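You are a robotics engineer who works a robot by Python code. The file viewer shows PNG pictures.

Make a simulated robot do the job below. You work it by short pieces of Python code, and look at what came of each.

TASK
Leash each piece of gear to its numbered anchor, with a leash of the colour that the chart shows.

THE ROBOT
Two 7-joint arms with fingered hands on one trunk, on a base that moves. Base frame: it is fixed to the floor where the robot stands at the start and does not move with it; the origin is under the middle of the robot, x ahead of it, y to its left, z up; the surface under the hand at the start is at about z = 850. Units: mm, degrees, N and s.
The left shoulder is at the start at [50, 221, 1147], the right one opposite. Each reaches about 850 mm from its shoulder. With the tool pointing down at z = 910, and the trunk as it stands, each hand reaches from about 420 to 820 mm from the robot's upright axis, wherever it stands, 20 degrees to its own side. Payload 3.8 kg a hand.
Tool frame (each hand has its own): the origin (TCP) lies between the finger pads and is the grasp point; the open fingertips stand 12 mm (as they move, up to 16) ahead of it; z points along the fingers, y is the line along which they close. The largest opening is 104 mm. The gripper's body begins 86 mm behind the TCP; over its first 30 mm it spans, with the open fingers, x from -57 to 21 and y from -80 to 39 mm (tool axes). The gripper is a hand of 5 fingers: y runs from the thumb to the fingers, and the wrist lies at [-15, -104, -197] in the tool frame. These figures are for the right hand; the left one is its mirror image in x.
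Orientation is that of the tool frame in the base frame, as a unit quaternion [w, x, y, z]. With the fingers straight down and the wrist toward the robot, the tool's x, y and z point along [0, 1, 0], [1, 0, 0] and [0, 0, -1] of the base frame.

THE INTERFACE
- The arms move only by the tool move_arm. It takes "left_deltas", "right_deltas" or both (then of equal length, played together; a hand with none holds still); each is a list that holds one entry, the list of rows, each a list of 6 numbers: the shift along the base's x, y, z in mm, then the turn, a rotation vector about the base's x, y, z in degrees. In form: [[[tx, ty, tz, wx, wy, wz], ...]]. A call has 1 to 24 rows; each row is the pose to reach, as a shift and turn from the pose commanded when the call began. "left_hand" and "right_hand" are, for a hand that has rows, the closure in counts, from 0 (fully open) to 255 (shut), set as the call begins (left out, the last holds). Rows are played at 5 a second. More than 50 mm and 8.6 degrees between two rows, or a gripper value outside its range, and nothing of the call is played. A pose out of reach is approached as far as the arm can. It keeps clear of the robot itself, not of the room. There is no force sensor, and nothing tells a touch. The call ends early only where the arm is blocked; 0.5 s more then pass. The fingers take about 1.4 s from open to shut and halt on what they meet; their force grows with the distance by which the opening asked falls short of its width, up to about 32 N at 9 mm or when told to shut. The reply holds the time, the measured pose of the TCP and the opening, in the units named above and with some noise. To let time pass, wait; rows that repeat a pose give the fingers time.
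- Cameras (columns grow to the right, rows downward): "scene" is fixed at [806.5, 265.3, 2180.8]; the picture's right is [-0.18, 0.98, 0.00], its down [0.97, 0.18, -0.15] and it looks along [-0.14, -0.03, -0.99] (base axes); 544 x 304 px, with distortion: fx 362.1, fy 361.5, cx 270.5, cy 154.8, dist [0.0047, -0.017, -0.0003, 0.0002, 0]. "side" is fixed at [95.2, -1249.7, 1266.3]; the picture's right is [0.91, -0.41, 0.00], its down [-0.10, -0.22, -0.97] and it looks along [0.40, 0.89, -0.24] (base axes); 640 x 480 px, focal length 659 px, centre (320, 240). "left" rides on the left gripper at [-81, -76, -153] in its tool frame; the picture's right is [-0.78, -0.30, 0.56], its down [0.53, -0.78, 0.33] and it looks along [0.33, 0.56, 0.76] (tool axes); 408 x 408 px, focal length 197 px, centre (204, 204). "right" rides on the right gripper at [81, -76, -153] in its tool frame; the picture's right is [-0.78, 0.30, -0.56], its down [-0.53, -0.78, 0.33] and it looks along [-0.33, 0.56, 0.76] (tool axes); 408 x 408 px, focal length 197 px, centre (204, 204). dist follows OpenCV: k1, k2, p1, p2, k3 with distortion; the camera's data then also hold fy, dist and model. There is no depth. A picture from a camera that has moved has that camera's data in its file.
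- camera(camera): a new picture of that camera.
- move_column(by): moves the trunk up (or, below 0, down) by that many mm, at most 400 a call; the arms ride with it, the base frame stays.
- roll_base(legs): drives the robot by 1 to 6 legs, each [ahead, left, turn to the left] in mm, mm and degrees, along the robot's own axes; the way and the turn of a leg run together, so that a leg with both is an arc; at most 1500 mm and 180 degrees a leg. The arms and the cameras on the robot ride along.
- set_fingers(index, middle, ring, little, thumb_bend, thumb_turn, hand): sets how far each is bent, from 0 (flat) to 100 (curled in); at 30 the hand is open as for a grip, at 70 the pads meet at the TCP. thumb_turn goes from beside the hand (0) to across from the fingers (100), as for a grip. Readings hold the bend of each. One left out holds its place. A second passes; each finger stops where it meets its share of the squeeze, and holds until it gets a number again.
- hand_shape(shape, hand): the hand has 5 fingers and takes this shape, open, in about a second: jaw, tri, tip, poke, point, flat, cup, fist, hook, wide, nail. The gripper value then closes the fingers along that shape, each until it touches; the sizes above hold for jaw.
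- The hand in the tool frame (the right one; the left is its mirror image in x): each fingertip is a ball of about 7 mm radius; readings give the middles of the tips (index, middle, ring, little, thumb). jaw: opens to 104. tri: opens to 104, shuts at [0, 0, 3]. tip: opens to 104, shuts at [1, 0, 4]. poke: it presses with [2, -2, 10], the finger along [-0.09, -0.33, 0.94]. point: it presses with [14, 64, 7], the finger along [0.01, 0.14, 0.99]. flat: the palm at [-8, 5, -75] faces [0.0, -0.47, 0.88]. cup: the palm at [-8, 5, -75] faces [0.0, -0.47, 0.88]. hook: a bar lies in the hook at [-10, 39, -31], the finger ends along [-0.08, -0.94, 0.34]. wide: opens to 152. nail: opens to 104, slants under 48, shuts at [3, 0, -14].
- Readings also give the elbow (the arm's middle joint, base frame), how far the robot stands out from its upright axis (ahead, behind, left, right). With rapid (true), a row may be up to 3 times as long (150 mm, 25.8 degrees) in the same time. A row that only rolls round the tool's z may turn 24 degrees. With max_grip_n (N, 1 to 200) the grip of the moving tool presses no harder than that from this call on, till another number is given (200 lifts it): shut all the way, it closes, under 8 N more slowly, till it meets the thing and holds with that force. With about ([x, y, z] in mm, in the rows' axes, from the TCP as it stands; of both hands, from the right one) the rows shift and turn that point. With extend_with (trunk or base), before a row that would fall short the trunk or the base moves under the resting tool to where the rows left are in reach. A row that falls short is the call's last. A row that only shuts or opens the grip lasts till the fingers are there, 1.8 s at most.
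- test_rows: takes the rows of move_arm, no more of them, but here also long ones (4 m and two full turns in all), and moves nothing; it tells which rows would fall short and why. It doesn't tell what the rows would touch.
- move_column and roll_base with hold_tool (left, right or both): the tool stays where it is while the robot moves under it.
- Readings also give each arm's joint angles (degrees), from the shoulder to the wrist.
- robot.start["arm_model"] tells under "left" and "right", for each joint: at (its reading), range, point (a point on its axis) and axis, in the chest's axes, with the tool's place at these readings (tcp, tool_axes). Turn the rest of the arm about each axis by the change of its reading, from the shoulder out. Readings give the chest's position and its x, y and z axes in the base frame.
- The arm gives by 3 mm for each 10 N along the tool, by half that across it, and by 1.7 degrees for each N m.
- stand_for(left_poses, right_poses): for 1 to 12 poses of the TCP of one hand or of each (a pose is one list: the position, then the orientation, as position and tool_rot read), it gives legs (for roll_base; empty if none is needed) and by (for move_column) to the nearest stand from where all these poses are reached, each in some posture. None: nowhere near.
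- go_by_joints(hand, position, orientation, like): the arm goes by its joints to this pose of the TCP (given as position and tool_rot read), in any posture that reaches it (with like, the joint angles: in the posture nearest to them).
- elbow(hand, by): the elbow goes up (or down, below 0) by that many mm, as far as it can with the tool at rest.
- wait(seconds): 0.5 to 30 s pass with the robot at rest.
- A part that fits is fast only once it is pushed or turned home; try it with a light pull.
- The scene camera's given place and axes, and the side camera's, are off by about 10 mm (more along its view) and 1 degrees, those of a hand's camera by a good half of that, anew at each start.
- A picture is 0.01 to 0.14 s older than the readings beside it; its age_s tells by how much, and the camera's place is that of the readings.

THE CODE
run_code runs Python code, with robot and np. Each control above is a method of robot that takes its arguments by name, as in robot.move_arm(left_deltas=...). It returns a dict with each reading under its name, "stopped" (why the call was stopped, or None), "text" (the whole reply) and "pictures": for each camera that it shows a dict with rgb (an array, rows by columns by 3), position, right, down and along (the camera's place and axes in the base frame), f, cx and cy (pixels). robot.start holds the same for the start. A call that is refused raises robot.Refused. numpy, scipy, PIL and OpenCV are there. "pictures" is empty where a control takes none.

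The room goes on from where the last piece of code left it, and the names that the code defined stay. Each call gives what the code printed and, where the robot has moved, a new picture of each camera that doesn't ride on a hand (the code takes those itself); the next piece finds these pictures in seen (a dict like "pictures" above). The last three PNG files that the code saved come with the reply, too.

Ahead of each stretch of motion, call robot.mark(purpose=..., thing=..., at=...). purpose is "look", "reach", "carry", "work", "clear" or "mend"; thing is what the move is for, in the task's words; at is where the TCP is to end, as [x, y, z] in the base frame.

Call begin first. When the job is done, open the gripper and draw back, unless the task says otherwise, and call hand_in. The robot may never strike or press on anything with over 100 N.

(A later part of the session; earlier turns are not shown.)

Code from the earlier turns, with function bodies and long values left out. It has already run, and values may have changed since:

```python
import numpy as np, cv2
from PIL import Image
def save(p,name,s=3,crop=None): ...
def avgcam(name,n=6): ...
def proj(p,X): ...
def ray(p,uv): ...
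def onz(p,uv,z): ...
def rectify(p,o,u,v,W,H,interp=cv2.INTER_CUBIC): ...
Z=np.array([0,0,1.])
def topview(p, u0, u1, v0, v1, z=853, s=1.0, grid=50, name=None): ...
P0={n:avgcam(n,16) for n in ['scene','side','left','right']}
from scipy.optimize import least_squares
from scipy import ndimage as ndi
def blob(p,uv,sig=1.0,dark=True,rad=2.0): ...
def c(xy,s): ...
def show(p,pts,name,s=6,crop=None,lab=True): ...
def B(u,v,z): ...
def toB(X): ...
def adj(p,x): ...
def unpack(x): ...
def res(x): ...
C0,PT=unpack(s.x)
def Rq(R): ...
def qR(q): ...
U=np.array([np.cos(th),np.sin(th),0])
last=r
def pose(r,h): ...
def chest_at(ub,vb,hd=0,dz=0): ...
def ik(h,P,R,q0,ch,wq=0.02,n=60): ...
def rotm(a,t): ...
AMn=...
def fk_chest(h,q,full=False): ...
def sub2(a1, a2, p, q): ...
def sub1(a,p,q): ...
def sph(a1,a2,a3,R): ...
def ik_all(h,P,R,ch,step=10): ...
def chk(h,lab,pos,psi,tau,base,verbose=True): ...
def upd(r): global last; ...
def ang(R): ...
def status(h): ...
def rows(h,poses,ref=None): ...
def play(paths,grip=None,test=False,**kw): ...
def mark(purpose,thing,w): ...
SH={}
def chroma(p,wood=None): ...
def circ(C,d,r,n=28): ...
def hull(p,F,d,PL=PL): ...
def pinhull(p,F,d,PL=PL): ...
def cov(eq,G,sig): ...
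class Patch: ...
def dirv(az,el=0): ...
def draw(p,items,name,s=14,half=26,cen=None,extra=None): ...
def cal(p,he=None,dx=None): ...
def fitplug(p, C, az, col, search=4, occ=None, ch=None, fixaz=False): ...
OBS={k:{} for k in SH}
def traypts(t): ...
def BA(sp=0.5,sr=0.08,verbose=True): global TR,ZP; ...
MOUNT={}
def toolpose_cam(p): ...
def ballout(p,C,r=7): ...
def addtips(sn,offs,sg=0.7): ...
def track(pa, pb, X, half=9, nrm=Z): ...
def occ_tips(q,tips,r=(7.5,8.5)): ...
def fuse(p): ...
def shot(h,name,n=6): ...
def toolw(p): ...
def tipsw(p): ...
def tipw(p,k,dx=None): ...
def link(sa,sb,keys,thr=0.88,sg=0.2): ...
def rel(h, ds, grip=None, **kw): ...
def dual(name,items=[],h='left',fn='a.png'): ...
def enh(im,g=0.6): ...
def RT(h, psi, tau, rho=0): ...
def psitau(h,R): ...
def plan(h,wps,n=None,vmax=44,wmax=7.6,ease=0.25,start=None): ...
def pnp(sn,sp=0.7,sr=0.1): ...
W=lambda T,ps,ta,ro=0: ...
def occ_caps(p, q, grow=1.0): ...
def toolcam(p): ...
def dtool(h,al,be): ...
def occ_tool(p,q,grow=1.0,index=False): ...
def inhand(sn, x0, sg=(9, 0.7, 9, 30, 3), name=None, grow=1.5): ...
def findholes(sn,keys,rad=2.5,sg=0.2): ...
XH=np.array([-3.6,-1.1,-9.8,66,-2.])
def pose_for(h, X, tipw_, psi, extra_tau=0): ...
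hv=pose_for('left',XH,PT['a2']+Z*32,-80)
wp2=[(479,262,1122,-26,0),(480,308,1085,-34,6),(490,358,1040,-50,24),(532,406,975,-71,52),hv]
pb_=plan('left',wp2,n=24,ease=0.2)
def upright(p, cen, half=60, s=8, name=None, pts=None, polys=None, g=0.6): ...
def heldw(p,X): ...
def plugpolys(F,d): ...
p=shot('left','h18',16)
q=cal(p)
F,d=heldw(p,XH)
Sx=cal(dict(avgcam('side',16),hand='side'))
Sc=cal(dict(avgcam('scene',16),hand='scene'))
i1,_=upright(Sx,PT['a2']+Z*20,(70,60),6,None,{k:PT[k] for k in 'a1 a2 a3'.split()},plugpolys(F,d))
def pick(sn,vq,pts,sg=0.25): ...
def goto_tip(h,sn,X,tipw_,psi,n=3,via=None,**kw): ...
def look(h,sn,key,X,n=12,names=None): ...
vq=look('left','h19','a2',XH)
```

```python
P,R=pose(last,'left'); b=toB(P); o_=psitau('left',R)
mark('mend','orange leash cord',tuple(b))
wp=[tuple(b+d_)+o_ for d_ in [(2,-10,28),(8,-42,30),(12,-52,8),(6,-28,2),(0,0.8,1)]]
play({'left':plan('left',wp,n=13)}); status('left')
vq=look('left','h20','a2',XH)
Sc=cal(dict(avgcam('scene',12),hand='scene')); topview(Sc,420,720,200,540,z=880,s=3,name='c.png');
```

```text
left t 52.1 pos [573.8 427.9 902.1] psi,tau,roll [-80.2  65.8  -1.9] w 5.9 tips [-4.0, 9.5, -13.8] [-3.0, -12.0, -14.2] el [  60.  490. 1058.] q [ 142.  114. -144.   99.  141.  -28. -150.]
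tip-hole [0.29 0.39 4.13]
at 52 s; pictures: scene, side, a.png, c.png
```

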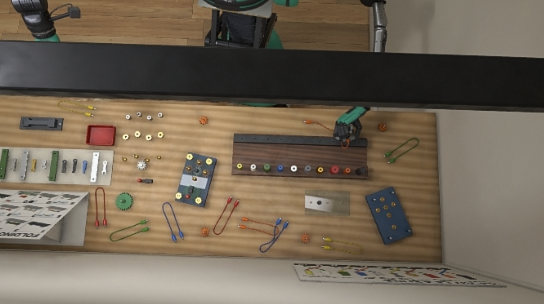

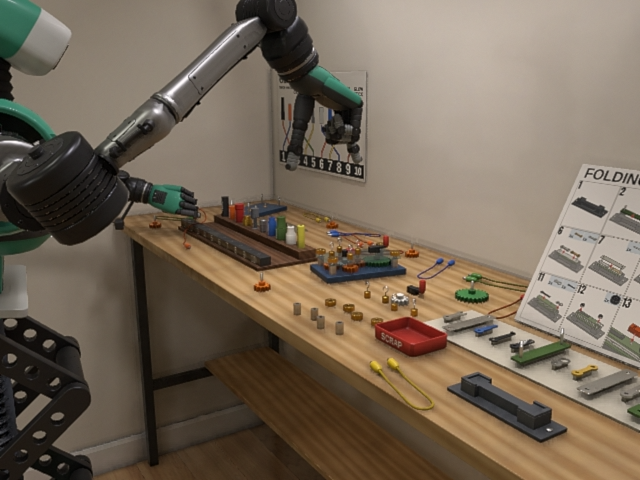

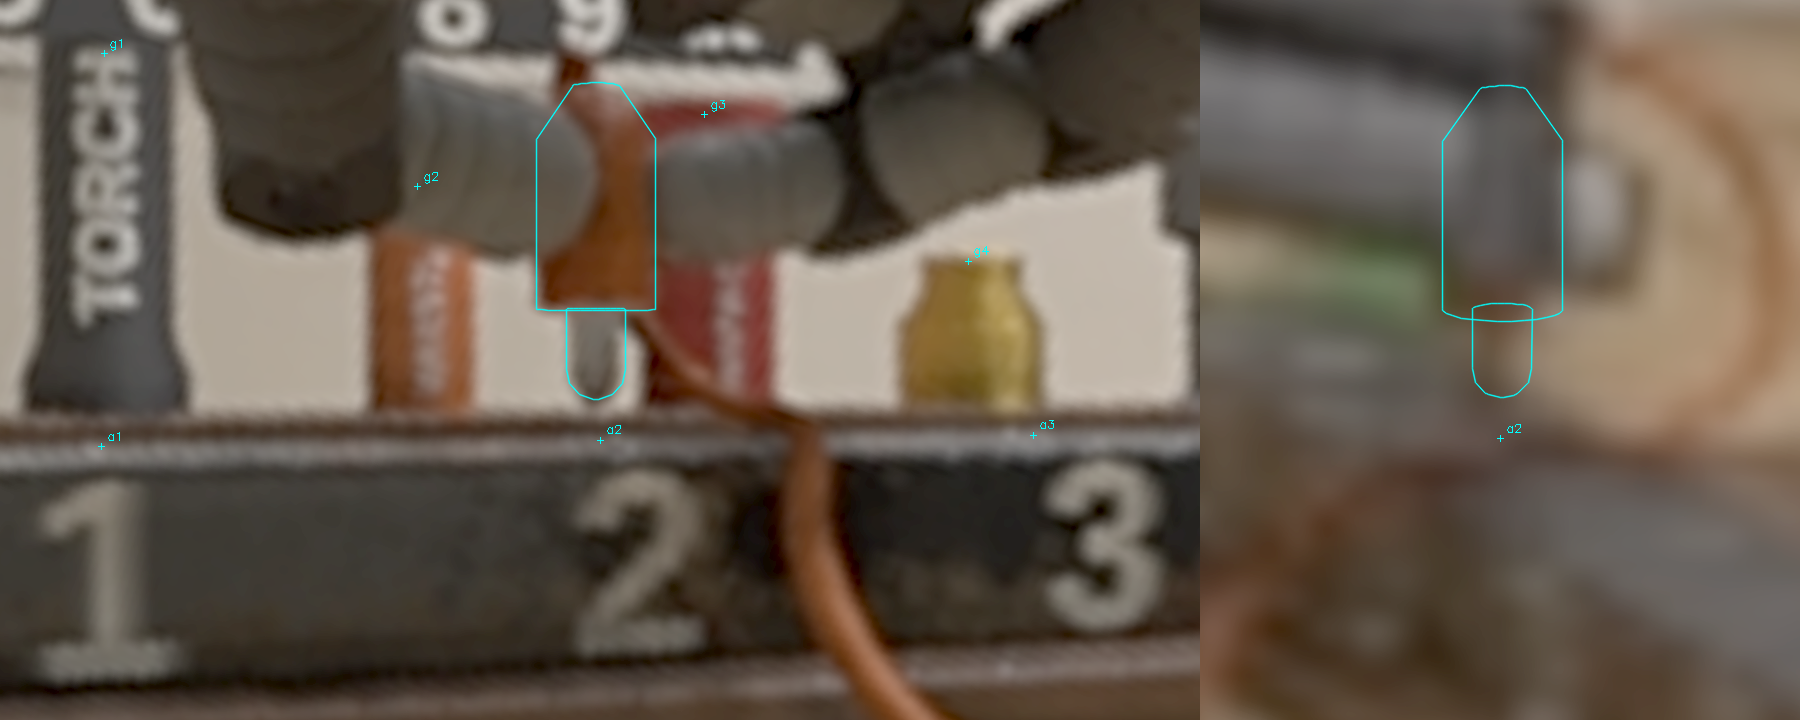

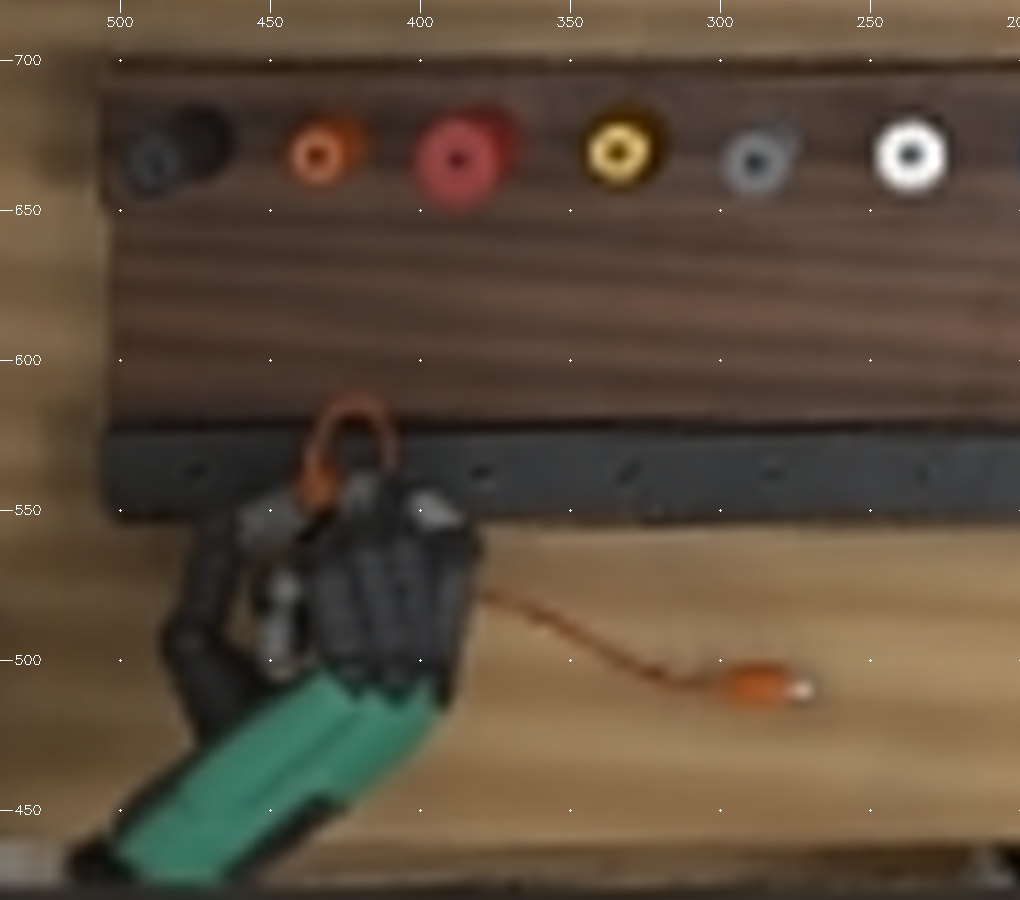

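```python
mark('work','orange leash into anchor 2',(574,427,890))
rel('left',[(0.7,-0.9,-1),(0.7,-0.9,-3),(0.7,-0.9,-5),(0.7,-0.9,-7.5)]); status('left')
vq=look('left','h21','a2',XH)
```

```text
left t 53.4 pos [572.9 425.4 895.6] psi,tau,roll [-80.2  65.8  -1.9] w 5.9 tips [-4.6, 8.5, -12.8] [-1.6, -11.5, -15.8] el [  63.  489. 1054.] q [ 144.  114. -146.   99.  141.  -28. -151.]
tip-hole [-0.74 -1.47 -2.62]
at 54 s; pictures: scene, side, a.png
```

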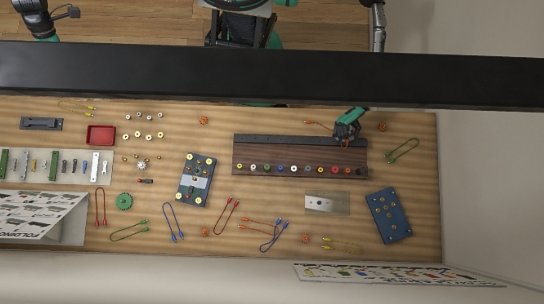

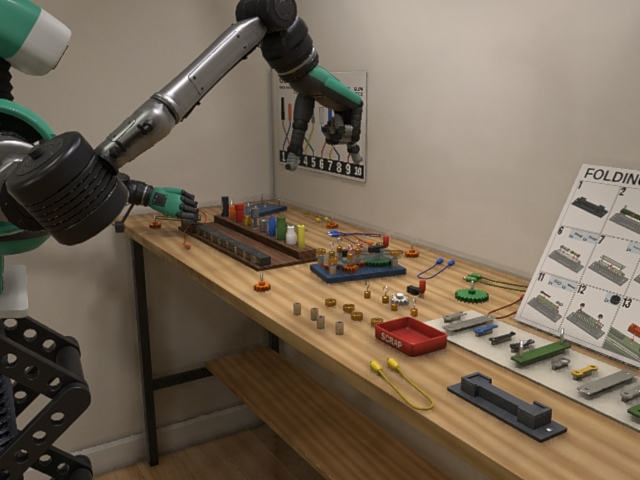

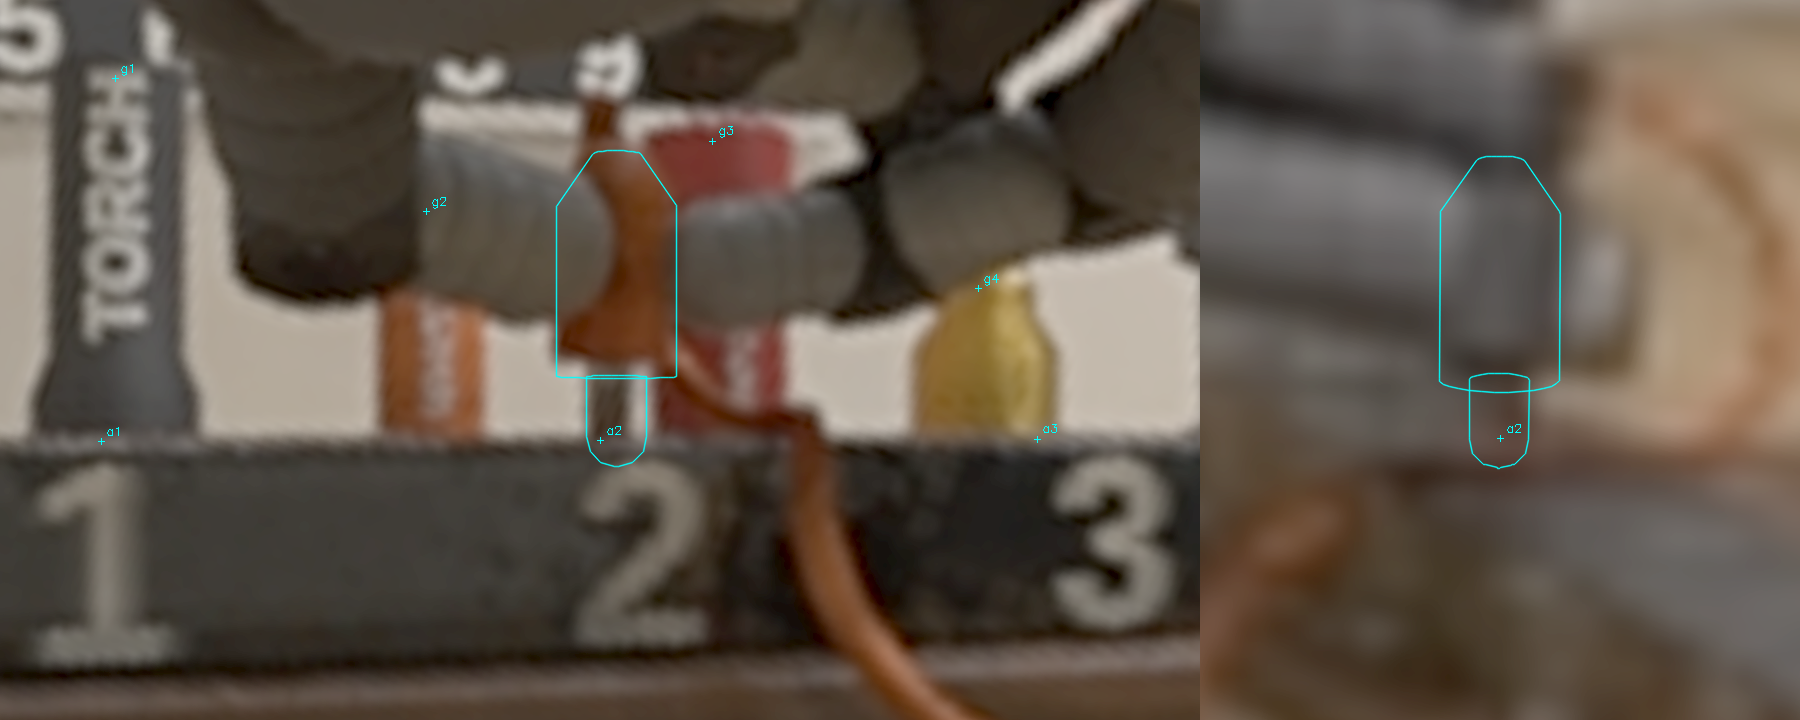

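```python
ims=[]
Sref=cal(SH['s0_side'])
for Sx in [Sref,SH['h19_side'],SH['h20_side'],SH['h21_side']]:
    Sx=cal(dict(P0['side'],hand='side',rgb=Sx['rgb']))
    i1,vq_=upright(Sx,PT['a2']+Z*8,(22,22),10,None,{k:PT[k] for k in('a1','a2','a3')})
    ch=chroma(Sx); c3=np.dstack([np.clip(128-ch*6,0,255).astype(np.uint8)]*3)
    i2,_=upright(dict(Sx,rgb=c3),PT['a2']+Z*8,(22,22),10,None,{'a2':PT['a2']},g=1)
    ims.append(np.vstack([i1,i2]))
Image.fromarray(np.hstack(ims)).save('a.png')
i0=[upright(cal(SH[k]),PT['a2']+Z*6,(14,16),25,None,{'a2':PT['a2']},g=0.7)[0] for k in('h20','h21')]
Image.fromarray(np.hstack(i0)).save('b.png')
for k in('h20','h21'): print(toB(cal(SH[k])['position']))
# anchors in the side reference picture
im,_=upright(Sref,PT['a5'],(110,45),7,'c.png',{k:PT[k] for k in PT if k[0]=='a'},g=0.6)
```

```text
[388.9  474.67 888.79]
[387.85 472.77 882.22]
at 54 s; pictures: a.png, b.png, c.png
```

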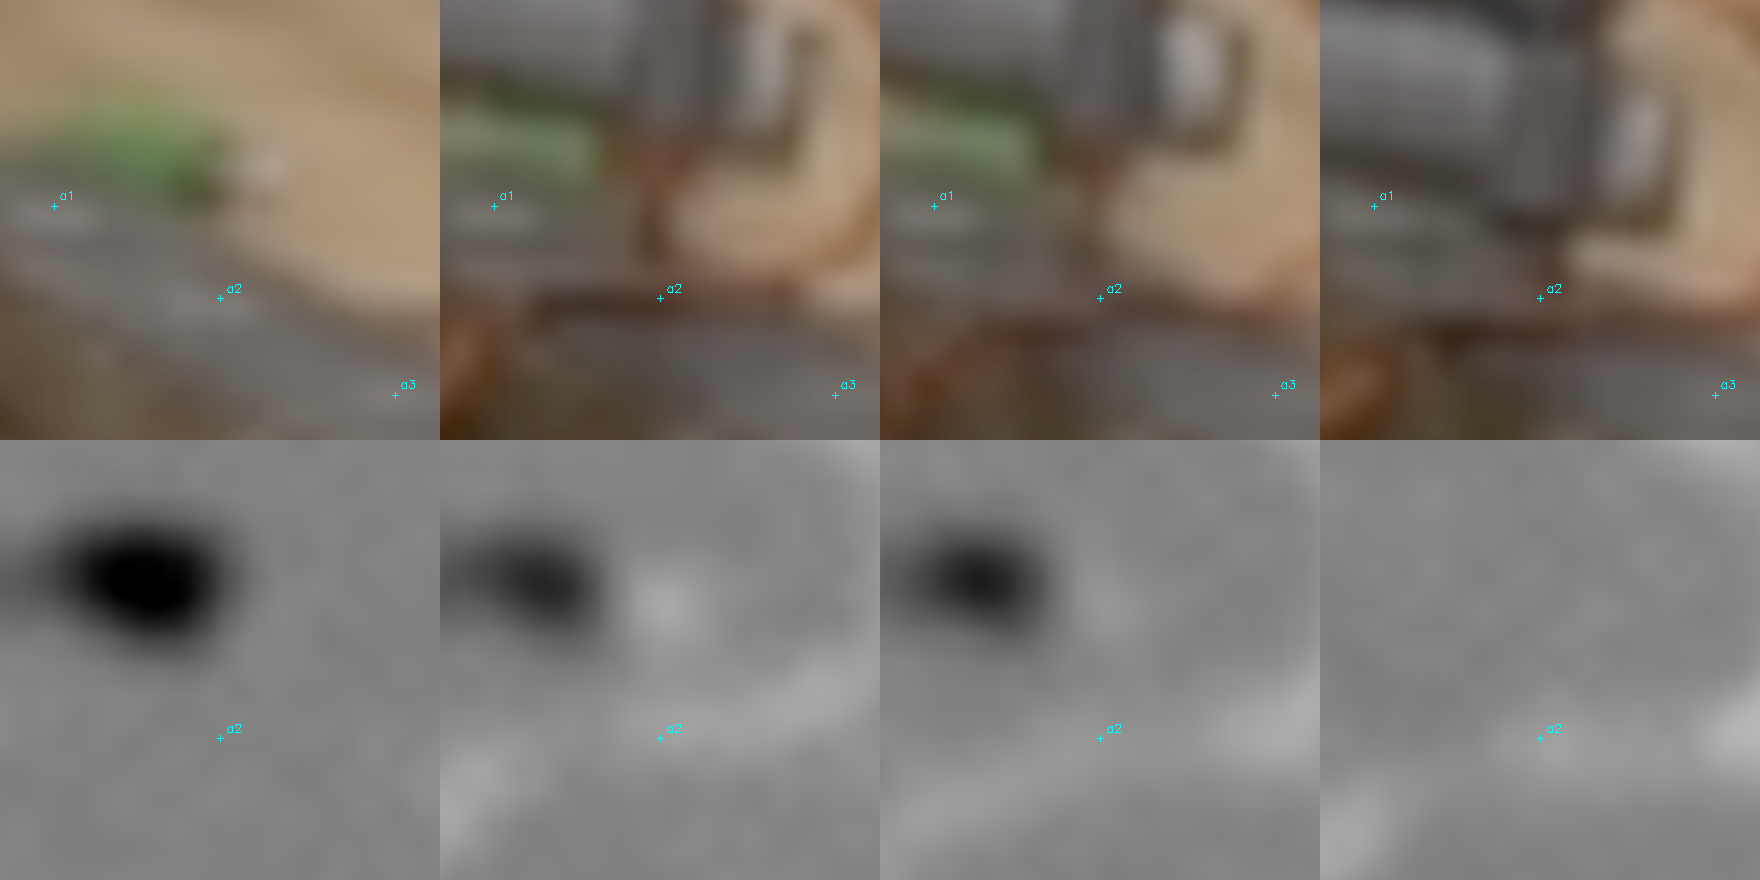

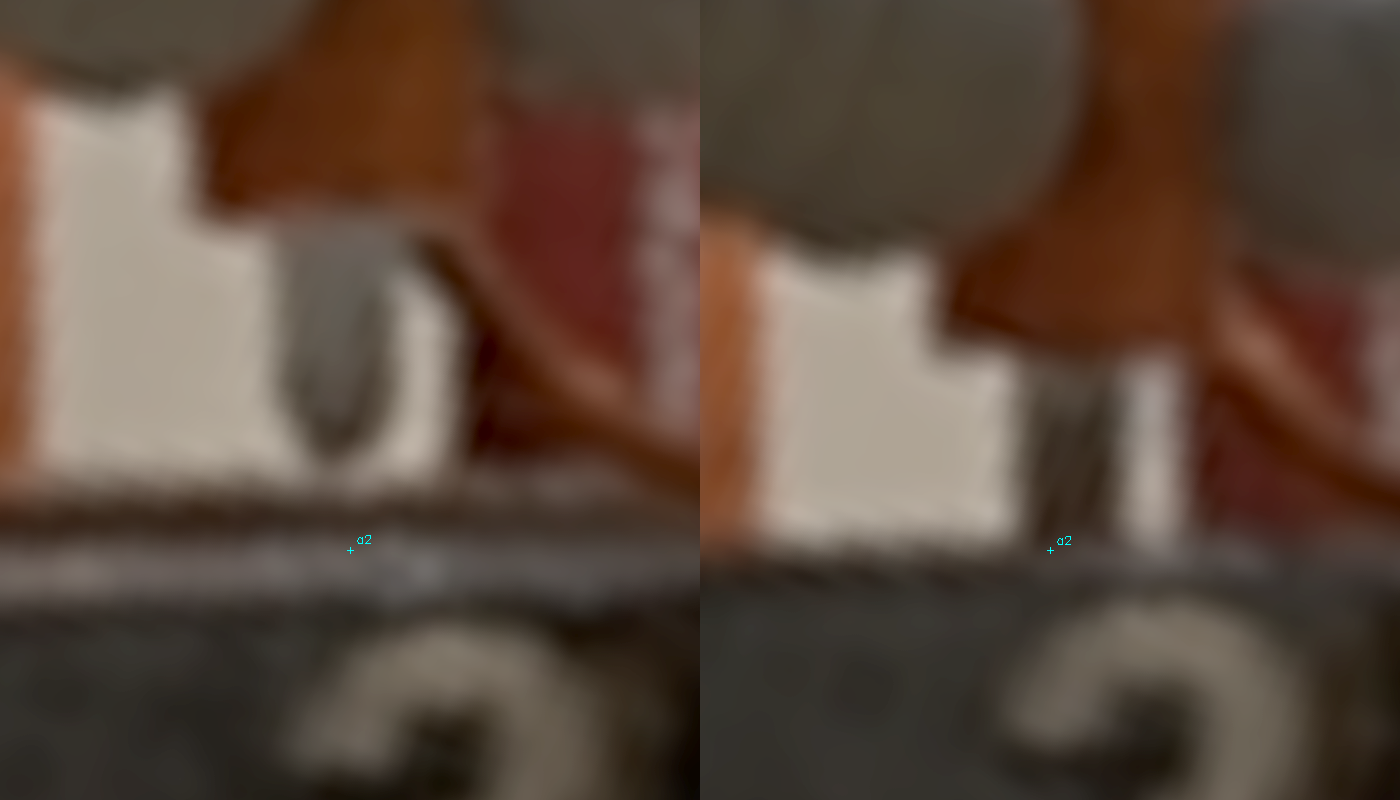

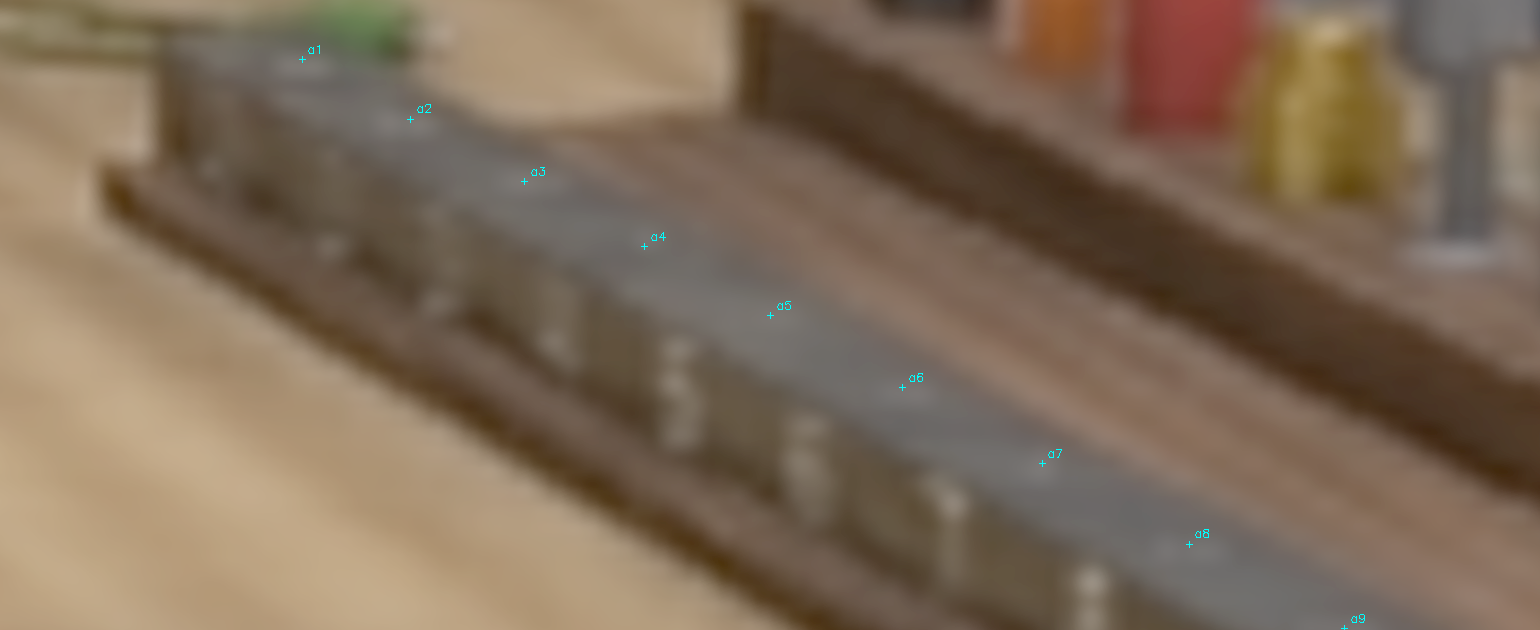

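```python
def close_look(h,sn,key,X,n=12,prev=None):
    p=shot(h,sn,n); q=cal(p); F,d=heldw(p,X)
    i0,vq=upright(q,PT[key]+Z*10,(24,22),16,None,{key:PT[key]},plugpolys(F,d),g=0.7)
    Sx=cal(dict(avgcam('side',n),hand='side')); SH[sn+'_side']=Sx
    i1,_=upright(Sx,PT[key]+Z*10,(22,22),16,None,{key:PT[key]})
    Image.fromarray(np.hstack([i0,i1])).save('a.png'); print('tip-hole',toB(F+9*d-PT[key]).round(2)); return vq
rel('left',[(-0.6,0.4,0.7),(-1.4,0.8,0.6),(-1.4,0.8,-1),(-1.4,0.8,-2.5)]); status('left')
close_look('left','h22','a2',XH);
```

```text
left t 54.8 pos [571.2 426.7 891.9] psi,tau,roll [-80.2  65.7  -1.9] w 6.0 tips [-3.7, 8.6, -13.9] [-2.9, -13.0, -14.4] el [  62.  488. 1056.] q [ 143.  114. -146.   99.  143.  -28. -152.]
tip-hole [-2.05 -0.74 -5.86]
at 55 s; pictures: scene, side, a.png
```

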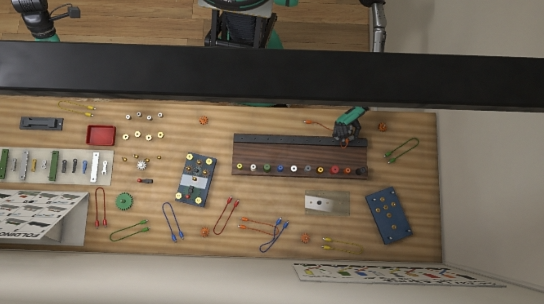

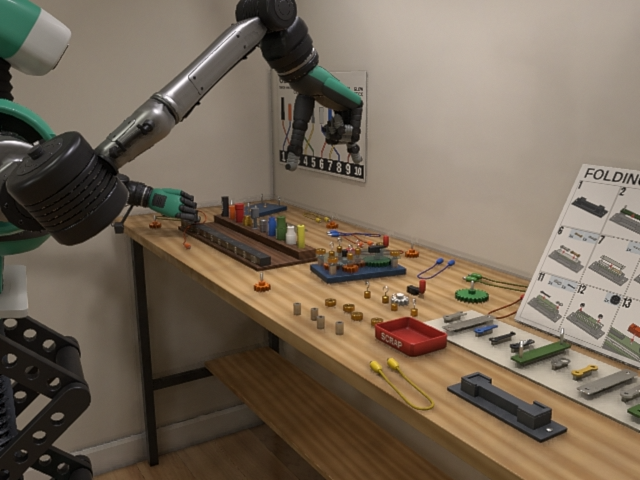

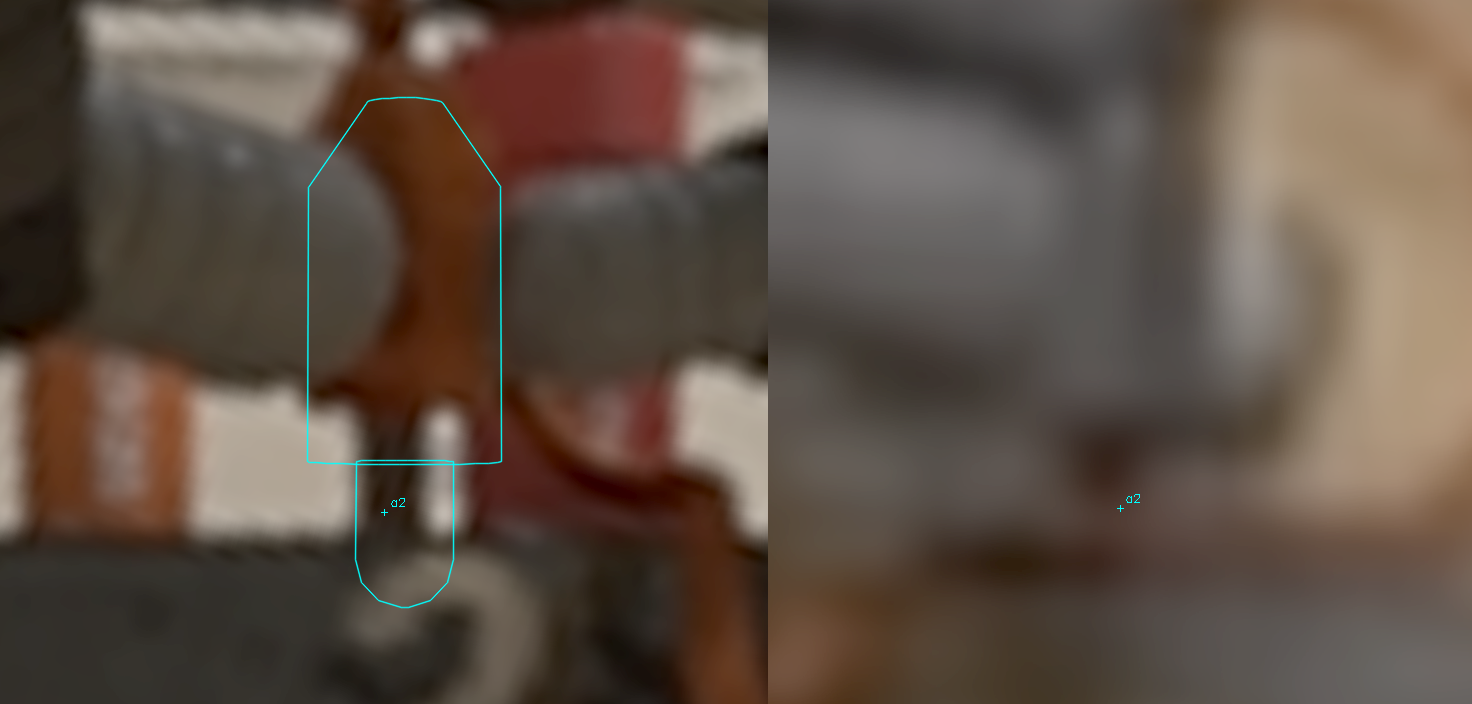

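```python
rel('left',[(0,0,0.6)]*2,grip=255,max_grip_n=14); status('left')
close_look('left','h23','a2',XH);
```

```text
left t 55.7 pos [571.1 426.9 891.6] psi,tau,roll [-80.2  65.7  -1.9] w 5.5 tips [-2.8, 8.8, -13.2] [-1.5, -12.2, -14.7] el [  62.  488. 1056.] q [ 143.  114. -146.   99.  143.  -28. -152.]
tip-hole [-2.13 -0.63 -6.16]
at 56 s; pictures: scene, side, a.png
```

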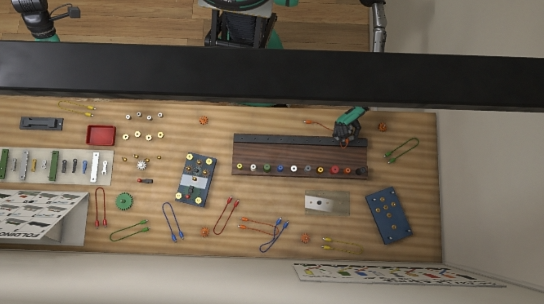

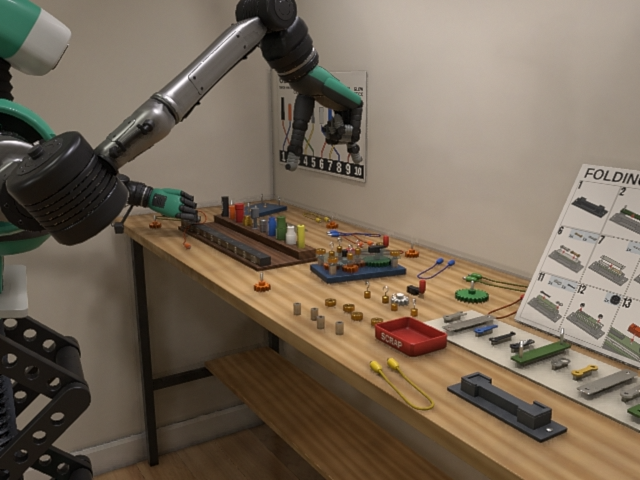

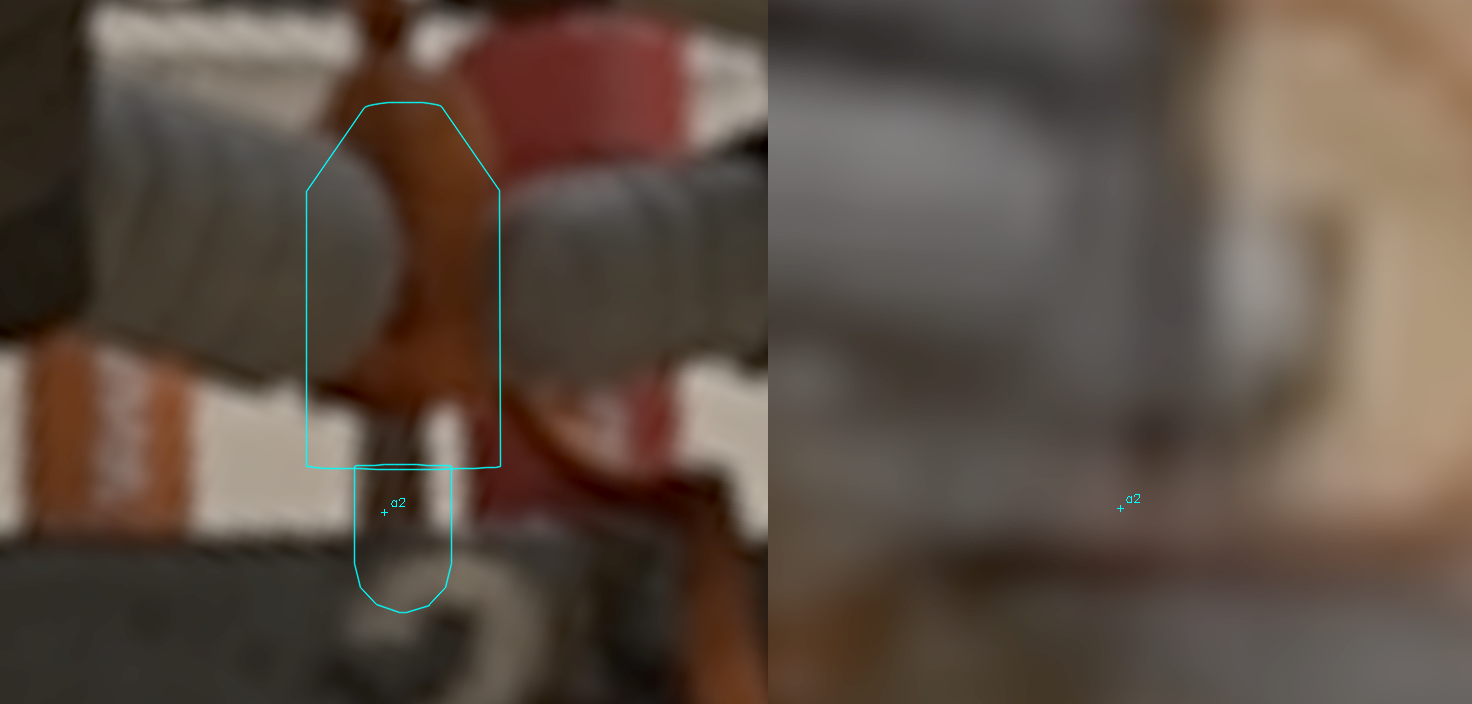

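```python
SH['h23']=shot('left','h23',30); SH['h23_side']=cal(dict(avgcam('side',30),hand='side'))
top=[upright(cal(SH[k]),PT['a2']+Z*13,(12,17),18,None,g=0.55)[0] for k in('h20','h21','h22','h23')]
Image.fromarray(np.hstack(top)).save('a.png')
ims=[]
for k in('h20','h21','h22','h23'):
    im=SH[k+'_side']['rgb']; uv=proj(cal(SH['s0_side']),PT['a2']); x0,y0=int(uv[0])-9,int(uv[1])-13
    sub=np.clip((im[y0:y0+18,x0:x0+20].astype(float)-20)*2.2,0,255).astype(np.uint8)
    z_=cv2.resize(sub,None,fx=22,fy=22,interpolation=cv2.INTER_LANCZOS4); cv2.drawMarker(z_,tuple(((uv-[x0,y0]+.5)*22).astype(int).tolist()),(0,255,255),cv2.MARKER_CROSS,9,1); ims.append(z_)
Image.fromarray(np.hstack(ims)).save('b.png')
Sc=cal(dict(avgcam('scene',20),hand='scene')); topview(Sc,510,610,380,480,z=895,s=9,grid=10,name='c.png');
```

```text
at 56 s; pictures: a.png, b.png, c.png
```

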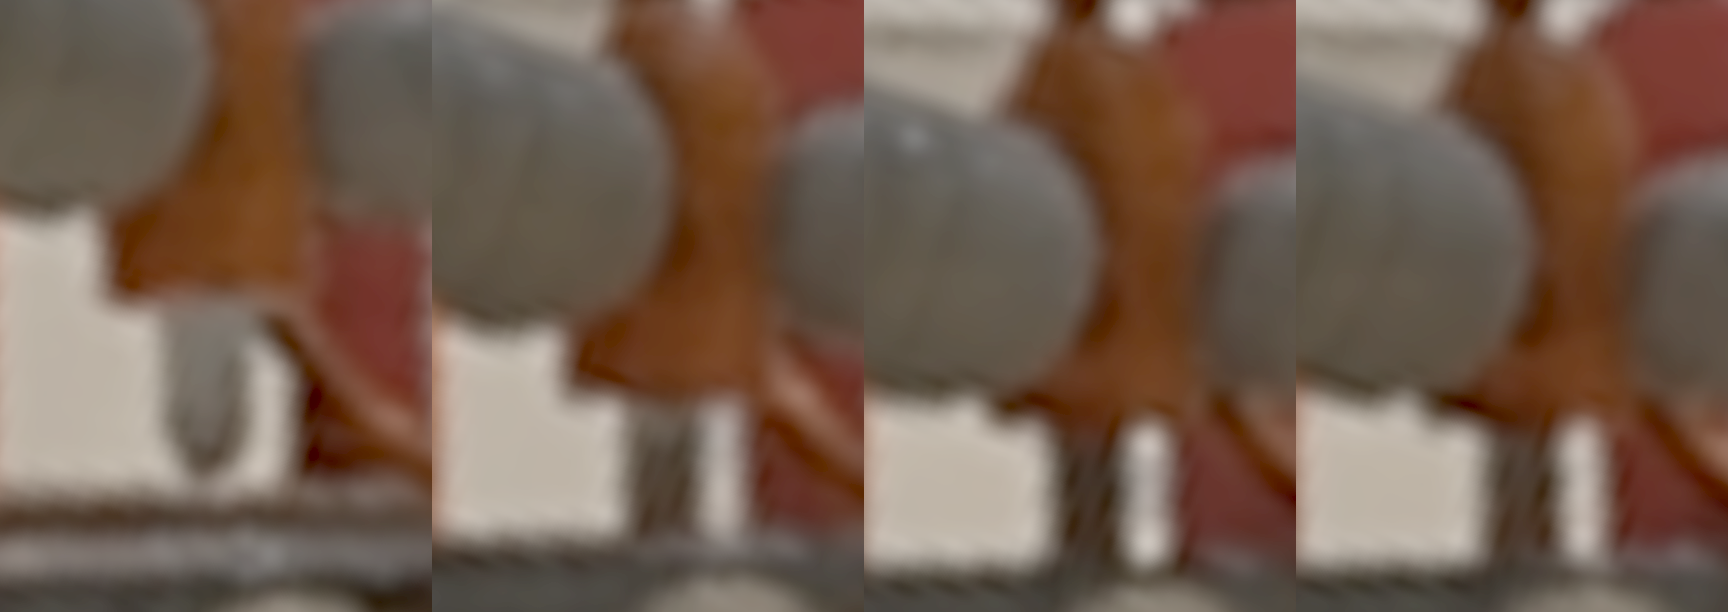

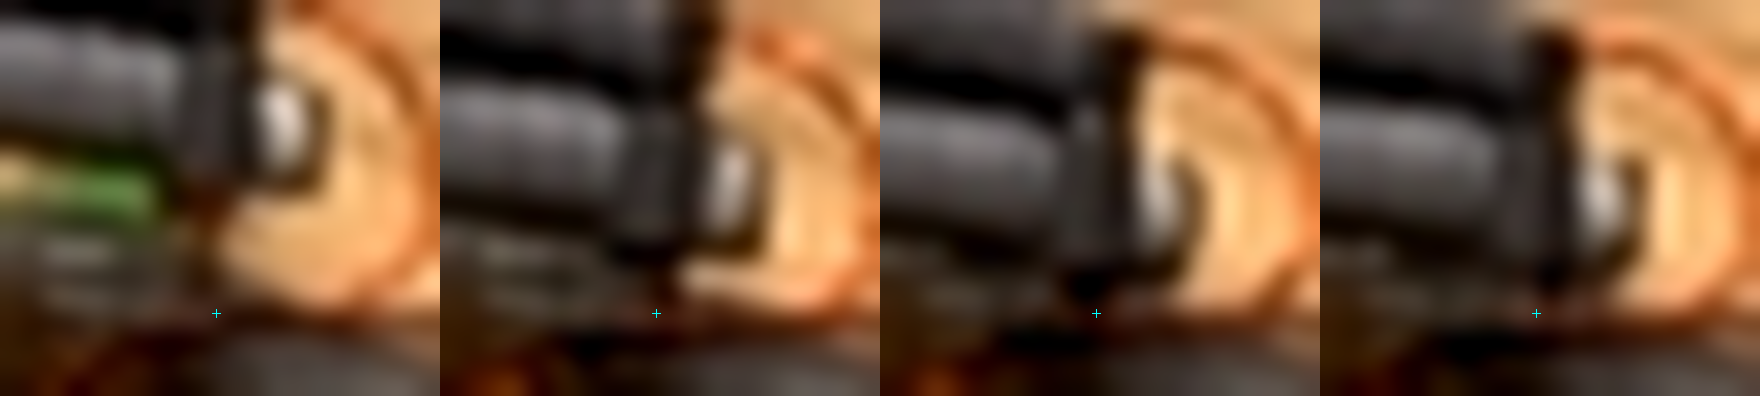

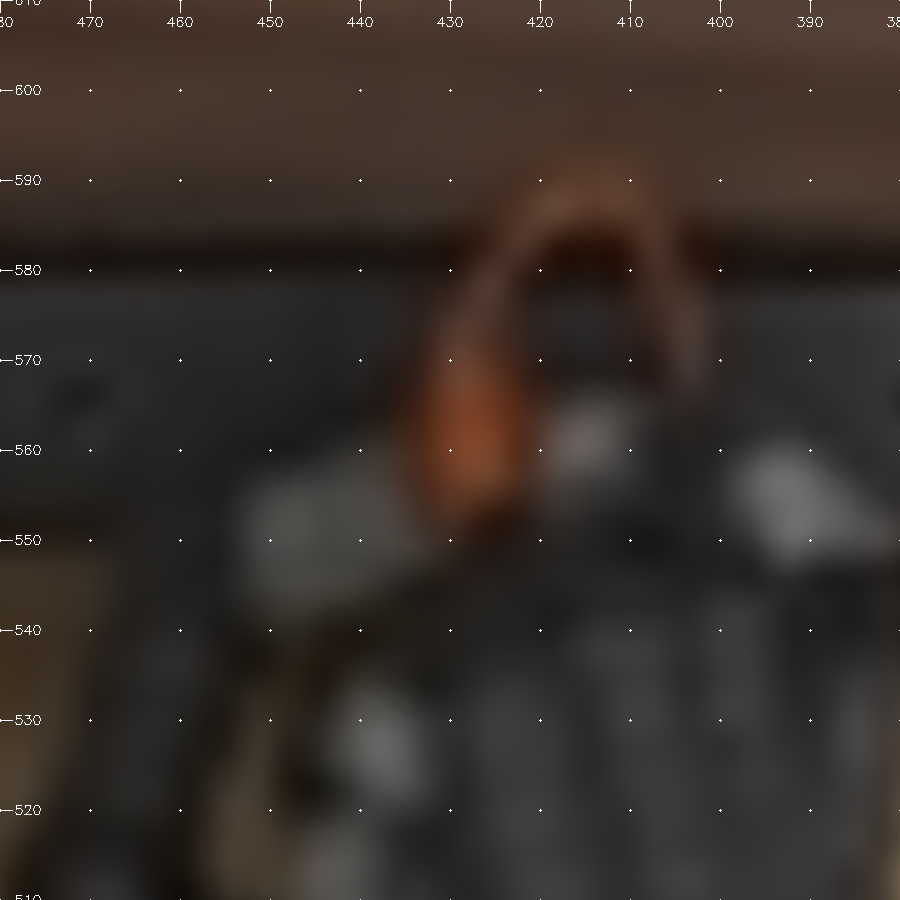

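```python
rel('left',[(0.3,0,-2),(0.3,0,-4.5)]); status('left')
close_look('left','h24','a2',XH);
```

```text
left t 56.6 pos [572.2 427.5 890.3] psi,tau,roll [-80.1  65.8  -1.8] w 5.0 tips [-2.8, 8.8, -13.2] [-1.5, -12.2, -14.7] el [  66.  494. 1064.] q [ 140.  112. -145.   98.  149.  -26. -156.]
tip-hole [-1.26 -0.22 -8.06]
at 57 s; pictures: scene, side, a.png
```

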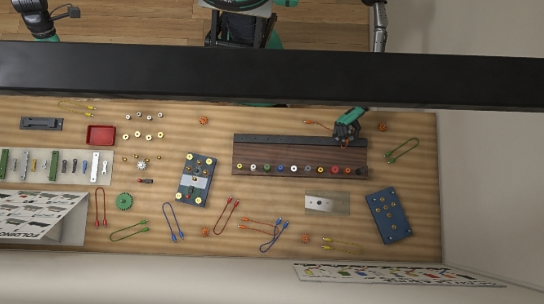

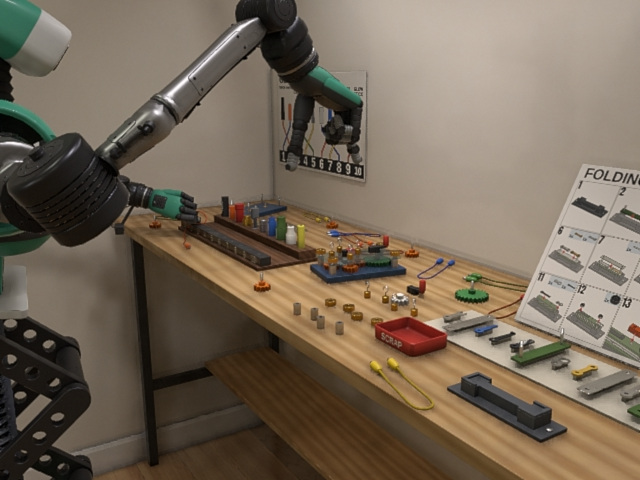

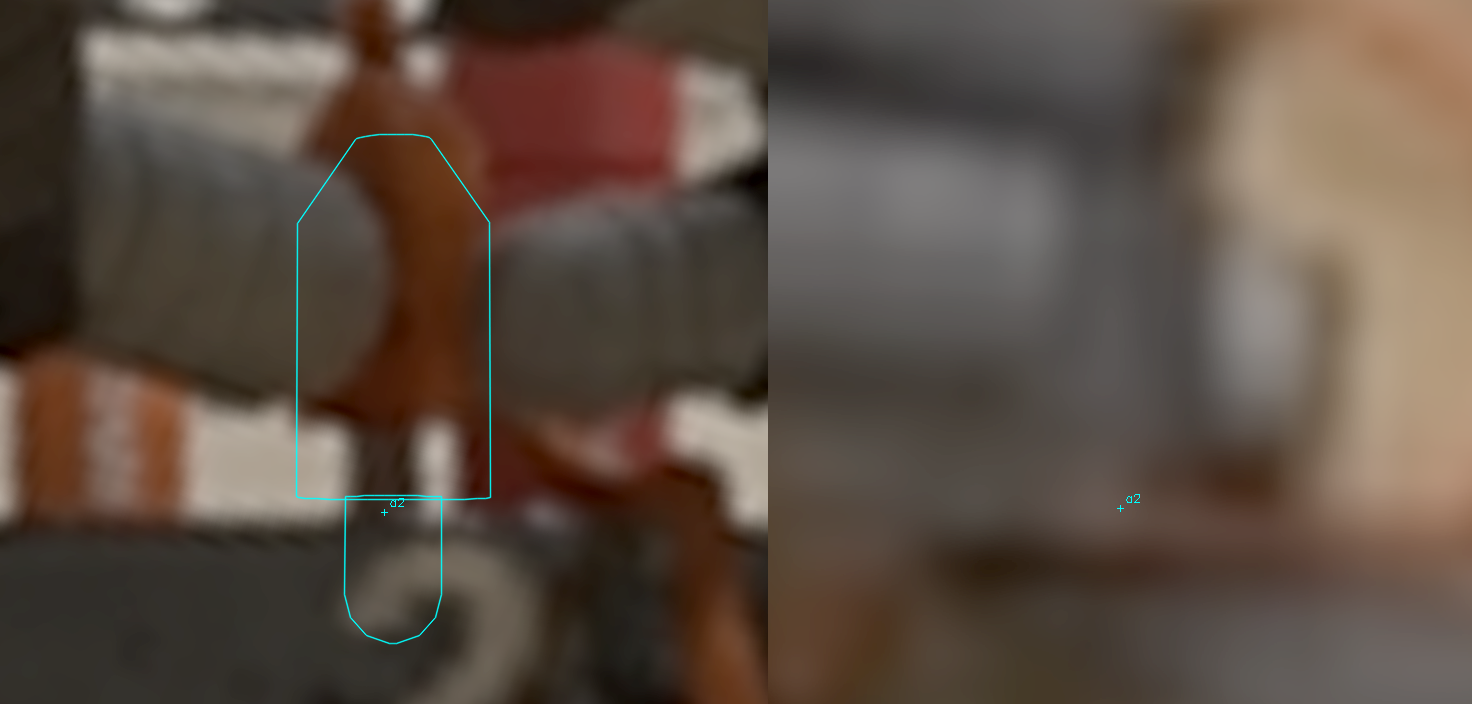

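```python
mark('mend','orange leash',(572,427,905))
rel('left',[(0,0,5),(0,0,12),(0,0,16)]); status('left')
HS=np.array([(-17,10,-88,25),(-40,10,-85,20),(5,15,-85,20),(-17,-20,-105,25),(-40,-20,-103,20),(5,-20,-103,22),(-15,-62,-138,42),(-15,-85,-170,38),(-15,-104,-197,48),(84,-82,-161,20),(50,-76,-155,10),
 (5,-42,-85,17),(3,-48,-55,13),(5,30,-70,10),(-10,15,-35,12),(-27,12,-42,12),(-42,8,-48,12),(-10,30,-45,10),(-27,27,-50,10),(-42,22,-55,10)],float)
HS_open=np.array([(0,-55,-22,10),(0,-59,2,9),(3,42,-35,9),(2,57,3,8)],float)
HS_nail=np.array([(2,-13,-15,8),(2,-34,-15,10),(3,-42,-35,11),(3,9,-13.5,7),(3,26,-20,8),(4,38,-37,9)],float)
def spheres(h,P,R,closed=True):
    S=np.vstack([HS,HS_nail if closed else HS_open]).copy()
    if h=='left': S[:,0]*=-1
    return P+S[:,:3]@R.T,S[:,3]
def armsph(el,wr,sh):
    t=np.linspace(0,1,6)[:,None]
    return np.vstack([el+(wr-el)*t,sh+(el-sh)*t[1:-1]]),np.r_[70,50,42,38,38,45,[55]*4]
BOX=[(428,990,-1150,770,780,851),(538,700,0,512,850,882),(650,700,0,512,850,940),(615,830,-200,-50,850,922),(470,515,-130,-85,850,884),(470,520,545,600,850,884),(470,850,-430,-250,850,895),(515,605,-545,-430,850,878),(770,990,-900,-505,850,1110),(985,1100,-1500,800,0,2500),(-500,1100,768,900,0,2500),(725,935,495,675,850,895)]
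def clear(C,r,boxes=None):
    b=toB(C); bx=np.array(BOX if boxes is None else boxes,float); lo=bx[:,0::2]; hi=bx[:,1::2]
    d=np.linalg.norm(np.maximum(np.maximum(lo[None]-b[:,None],b[:,None]-hi[None]),0),axis=2)-r[:,None]
    return d.min()
MASK=np.zeros((408,408),np.uint8); cv2.fillPoly(MASK,[(np.array([(630,580),(700,530),(800,485),(900,510),(1224,760),(1224,1224),(1100,1224),(1060,1050),(870,840),(700,915),(600,960),(520,980),(495,940),(545,870),(690,740),(665,710),(700,630)])/3).astype(np.int32)],1)
MASKD=ndi.distance_transform_edt(1-MASK)
def chest_now(): return np.array(last['chest position']),np.array(last['chest axes']).T
def armnow(h):
    ch=chest_now(); _,_,pts,_=fk_chest(h,last[h+'_joint angles'],True); pts=ch[0]+pts@ch[1].T
    a,b=armsph(pts[3],pts[5],pts[1]); c_,d=spheres(h,*pose(last,h)); return np.vstack([a,c_]),np.r_[b,d]
def find_observer(h,tgt,az_rng,el_rng,other,ch=None,N=40000,dist=(170,420),seed=0,top=8):
    rng=np.random.default_rng(seed); t,M=MOUNT[h]; ch=chest_now() if ch is None else ch; out=[]
    sh=ch[0]+ch[1]@AMn[h]['pt'][1]; sx=1 if h=='right' else -1
    for i in range(N):
        az=rng.uniform(*az_rng); el=rng.uniform(*el_rng); D=rng.uniform(*dist)
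        ps=rng.uniform(-60,170)*sx; ta=rng.uniform(-100,110); ro=rng.uniform(-45,45)
        R=RT(h,ps,ta,ro); cp_=tgt+D*dirv(az,el); d=(R@M).T@(tgt-cp_)
        if d[2]<0.6*D: continue
        uv=197*d[:2]/d[2]+204
        if uv.min()<35 or uv.max()>373 or MASKD[int(uv[1]),int(uv[0] if h=='right' else 407-uv[0])]<25: continue
        P=cp_-R@t; wr=P+R@np.array([-15*sx,-104,-197])
        if np.linalg.norm(wr-sh)>600: continue
        C,r=spheres(h,P,R,False)
        if clear(C,r)<25: continue
        if (np.linalg.norm(C[:,None]-other[0][None],axis=2)-r[:,None]-other[1][None]).min()<45: continue
        out.append((d[2]/197,P,R,ps,ta,ro,az,el,D,uv))
    out.sort(key=lambda x:x[0]); res_=[]
    for o in out:
        sol=[s_ for s_ in ik_all(h,o[1],o[2],ch,20) if s_[1]>22 and s_[0][1]<85 and clear(*armsph(B(*s_[2]),B(*s_[3]),sh))>25]
        if sol:
            b=max(sol,key=lambda s_:s_[1]); res_.append((o,b)); print('mm/px %.2f'%o[0],toB(o[1]).round(),np.round(o[3:9]),o[9].round(),'q',b[0].round(),'el',b[2].round())
            if len(res_)>=top: break
    return res_
cands=find_observer('right',PT['a2']+Z*5,(-125,-80),(10,18),armnow('left'),N=150000)
```

```text
left t 57.6 pos [572.3 428.1 903.9] psi,tau,roll [-80.2  65.7  -1.9] w 4.4 tips [-4.1, 9.4, -12.8] [-4.1, -11.9, -15.6] el [  59.  493. 1066.] q [ 139.  113. -142.  100.  144.  -27. -151.]
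mm/px 1.10 [ 624.  198. 1009.] [  87.   60.  -31. -112.   16.  322.] [52. 47.] q [ 79.  -1. -83.  75. -13. -24.  34.] el [ 297. -230. 1051.]
mm/px 1.11 [ 567.  208. 1067.] [ 103.   89.  -20. -115.   14.  336.] [44. 36.] q [ 79.   3. -87.  88. -40. -30.  34.] el [ 295. -251. 1049.]
mm/px 1.12 [ 533.  256. 1098.] [ 120.  104.   -1. -109.   17.  330.] [48. 49.] q [ 80.   1. -85.  84. -75. -11.  47.] el [ 299. -239. 1056.]
mm/px 1.13 [ 575.  219. 1059.] [ 114.   91.  -23. -110.   12.  330.] [38. 64.] q [ 76.   3. -85.  81. -74. -17.  69.] el [ 292. -249. 1039.]
mm/px 1.13 [594. 167. 960.] [  63.   37.  -40. -119.   14.  331.] [40. 62.] q [ 76.   4. -87.  85. -14. -40.  56.] el [ 289. -254. 1034.]
mm/px 1.13 [620. 166. 983.] [  80.   53.  -35. -112.   13.  339.] [53. 37.] q [ 76.   4. -84.  80. -17. -27.  44.] el [ 291. -256. 1037.]
mm/px 1.14 [ 579.  190. 1004.] [  85.   68.  -31. -120.   11.  326.] [66. 50.] q [ 76.   2. -88.  87. -27. -41.  42.] el [ 291. -242. 1036.]
mm/px 1.15 [ 620.  217. 1052.] [ 116.   88.  -20. -101.   12.  333.] [62. 45.] q [ 89.  -1. -97.  67. -99. -20. 110.] el [ 308. -233. 1094.]
at 58 s; pictures: scene, side
```

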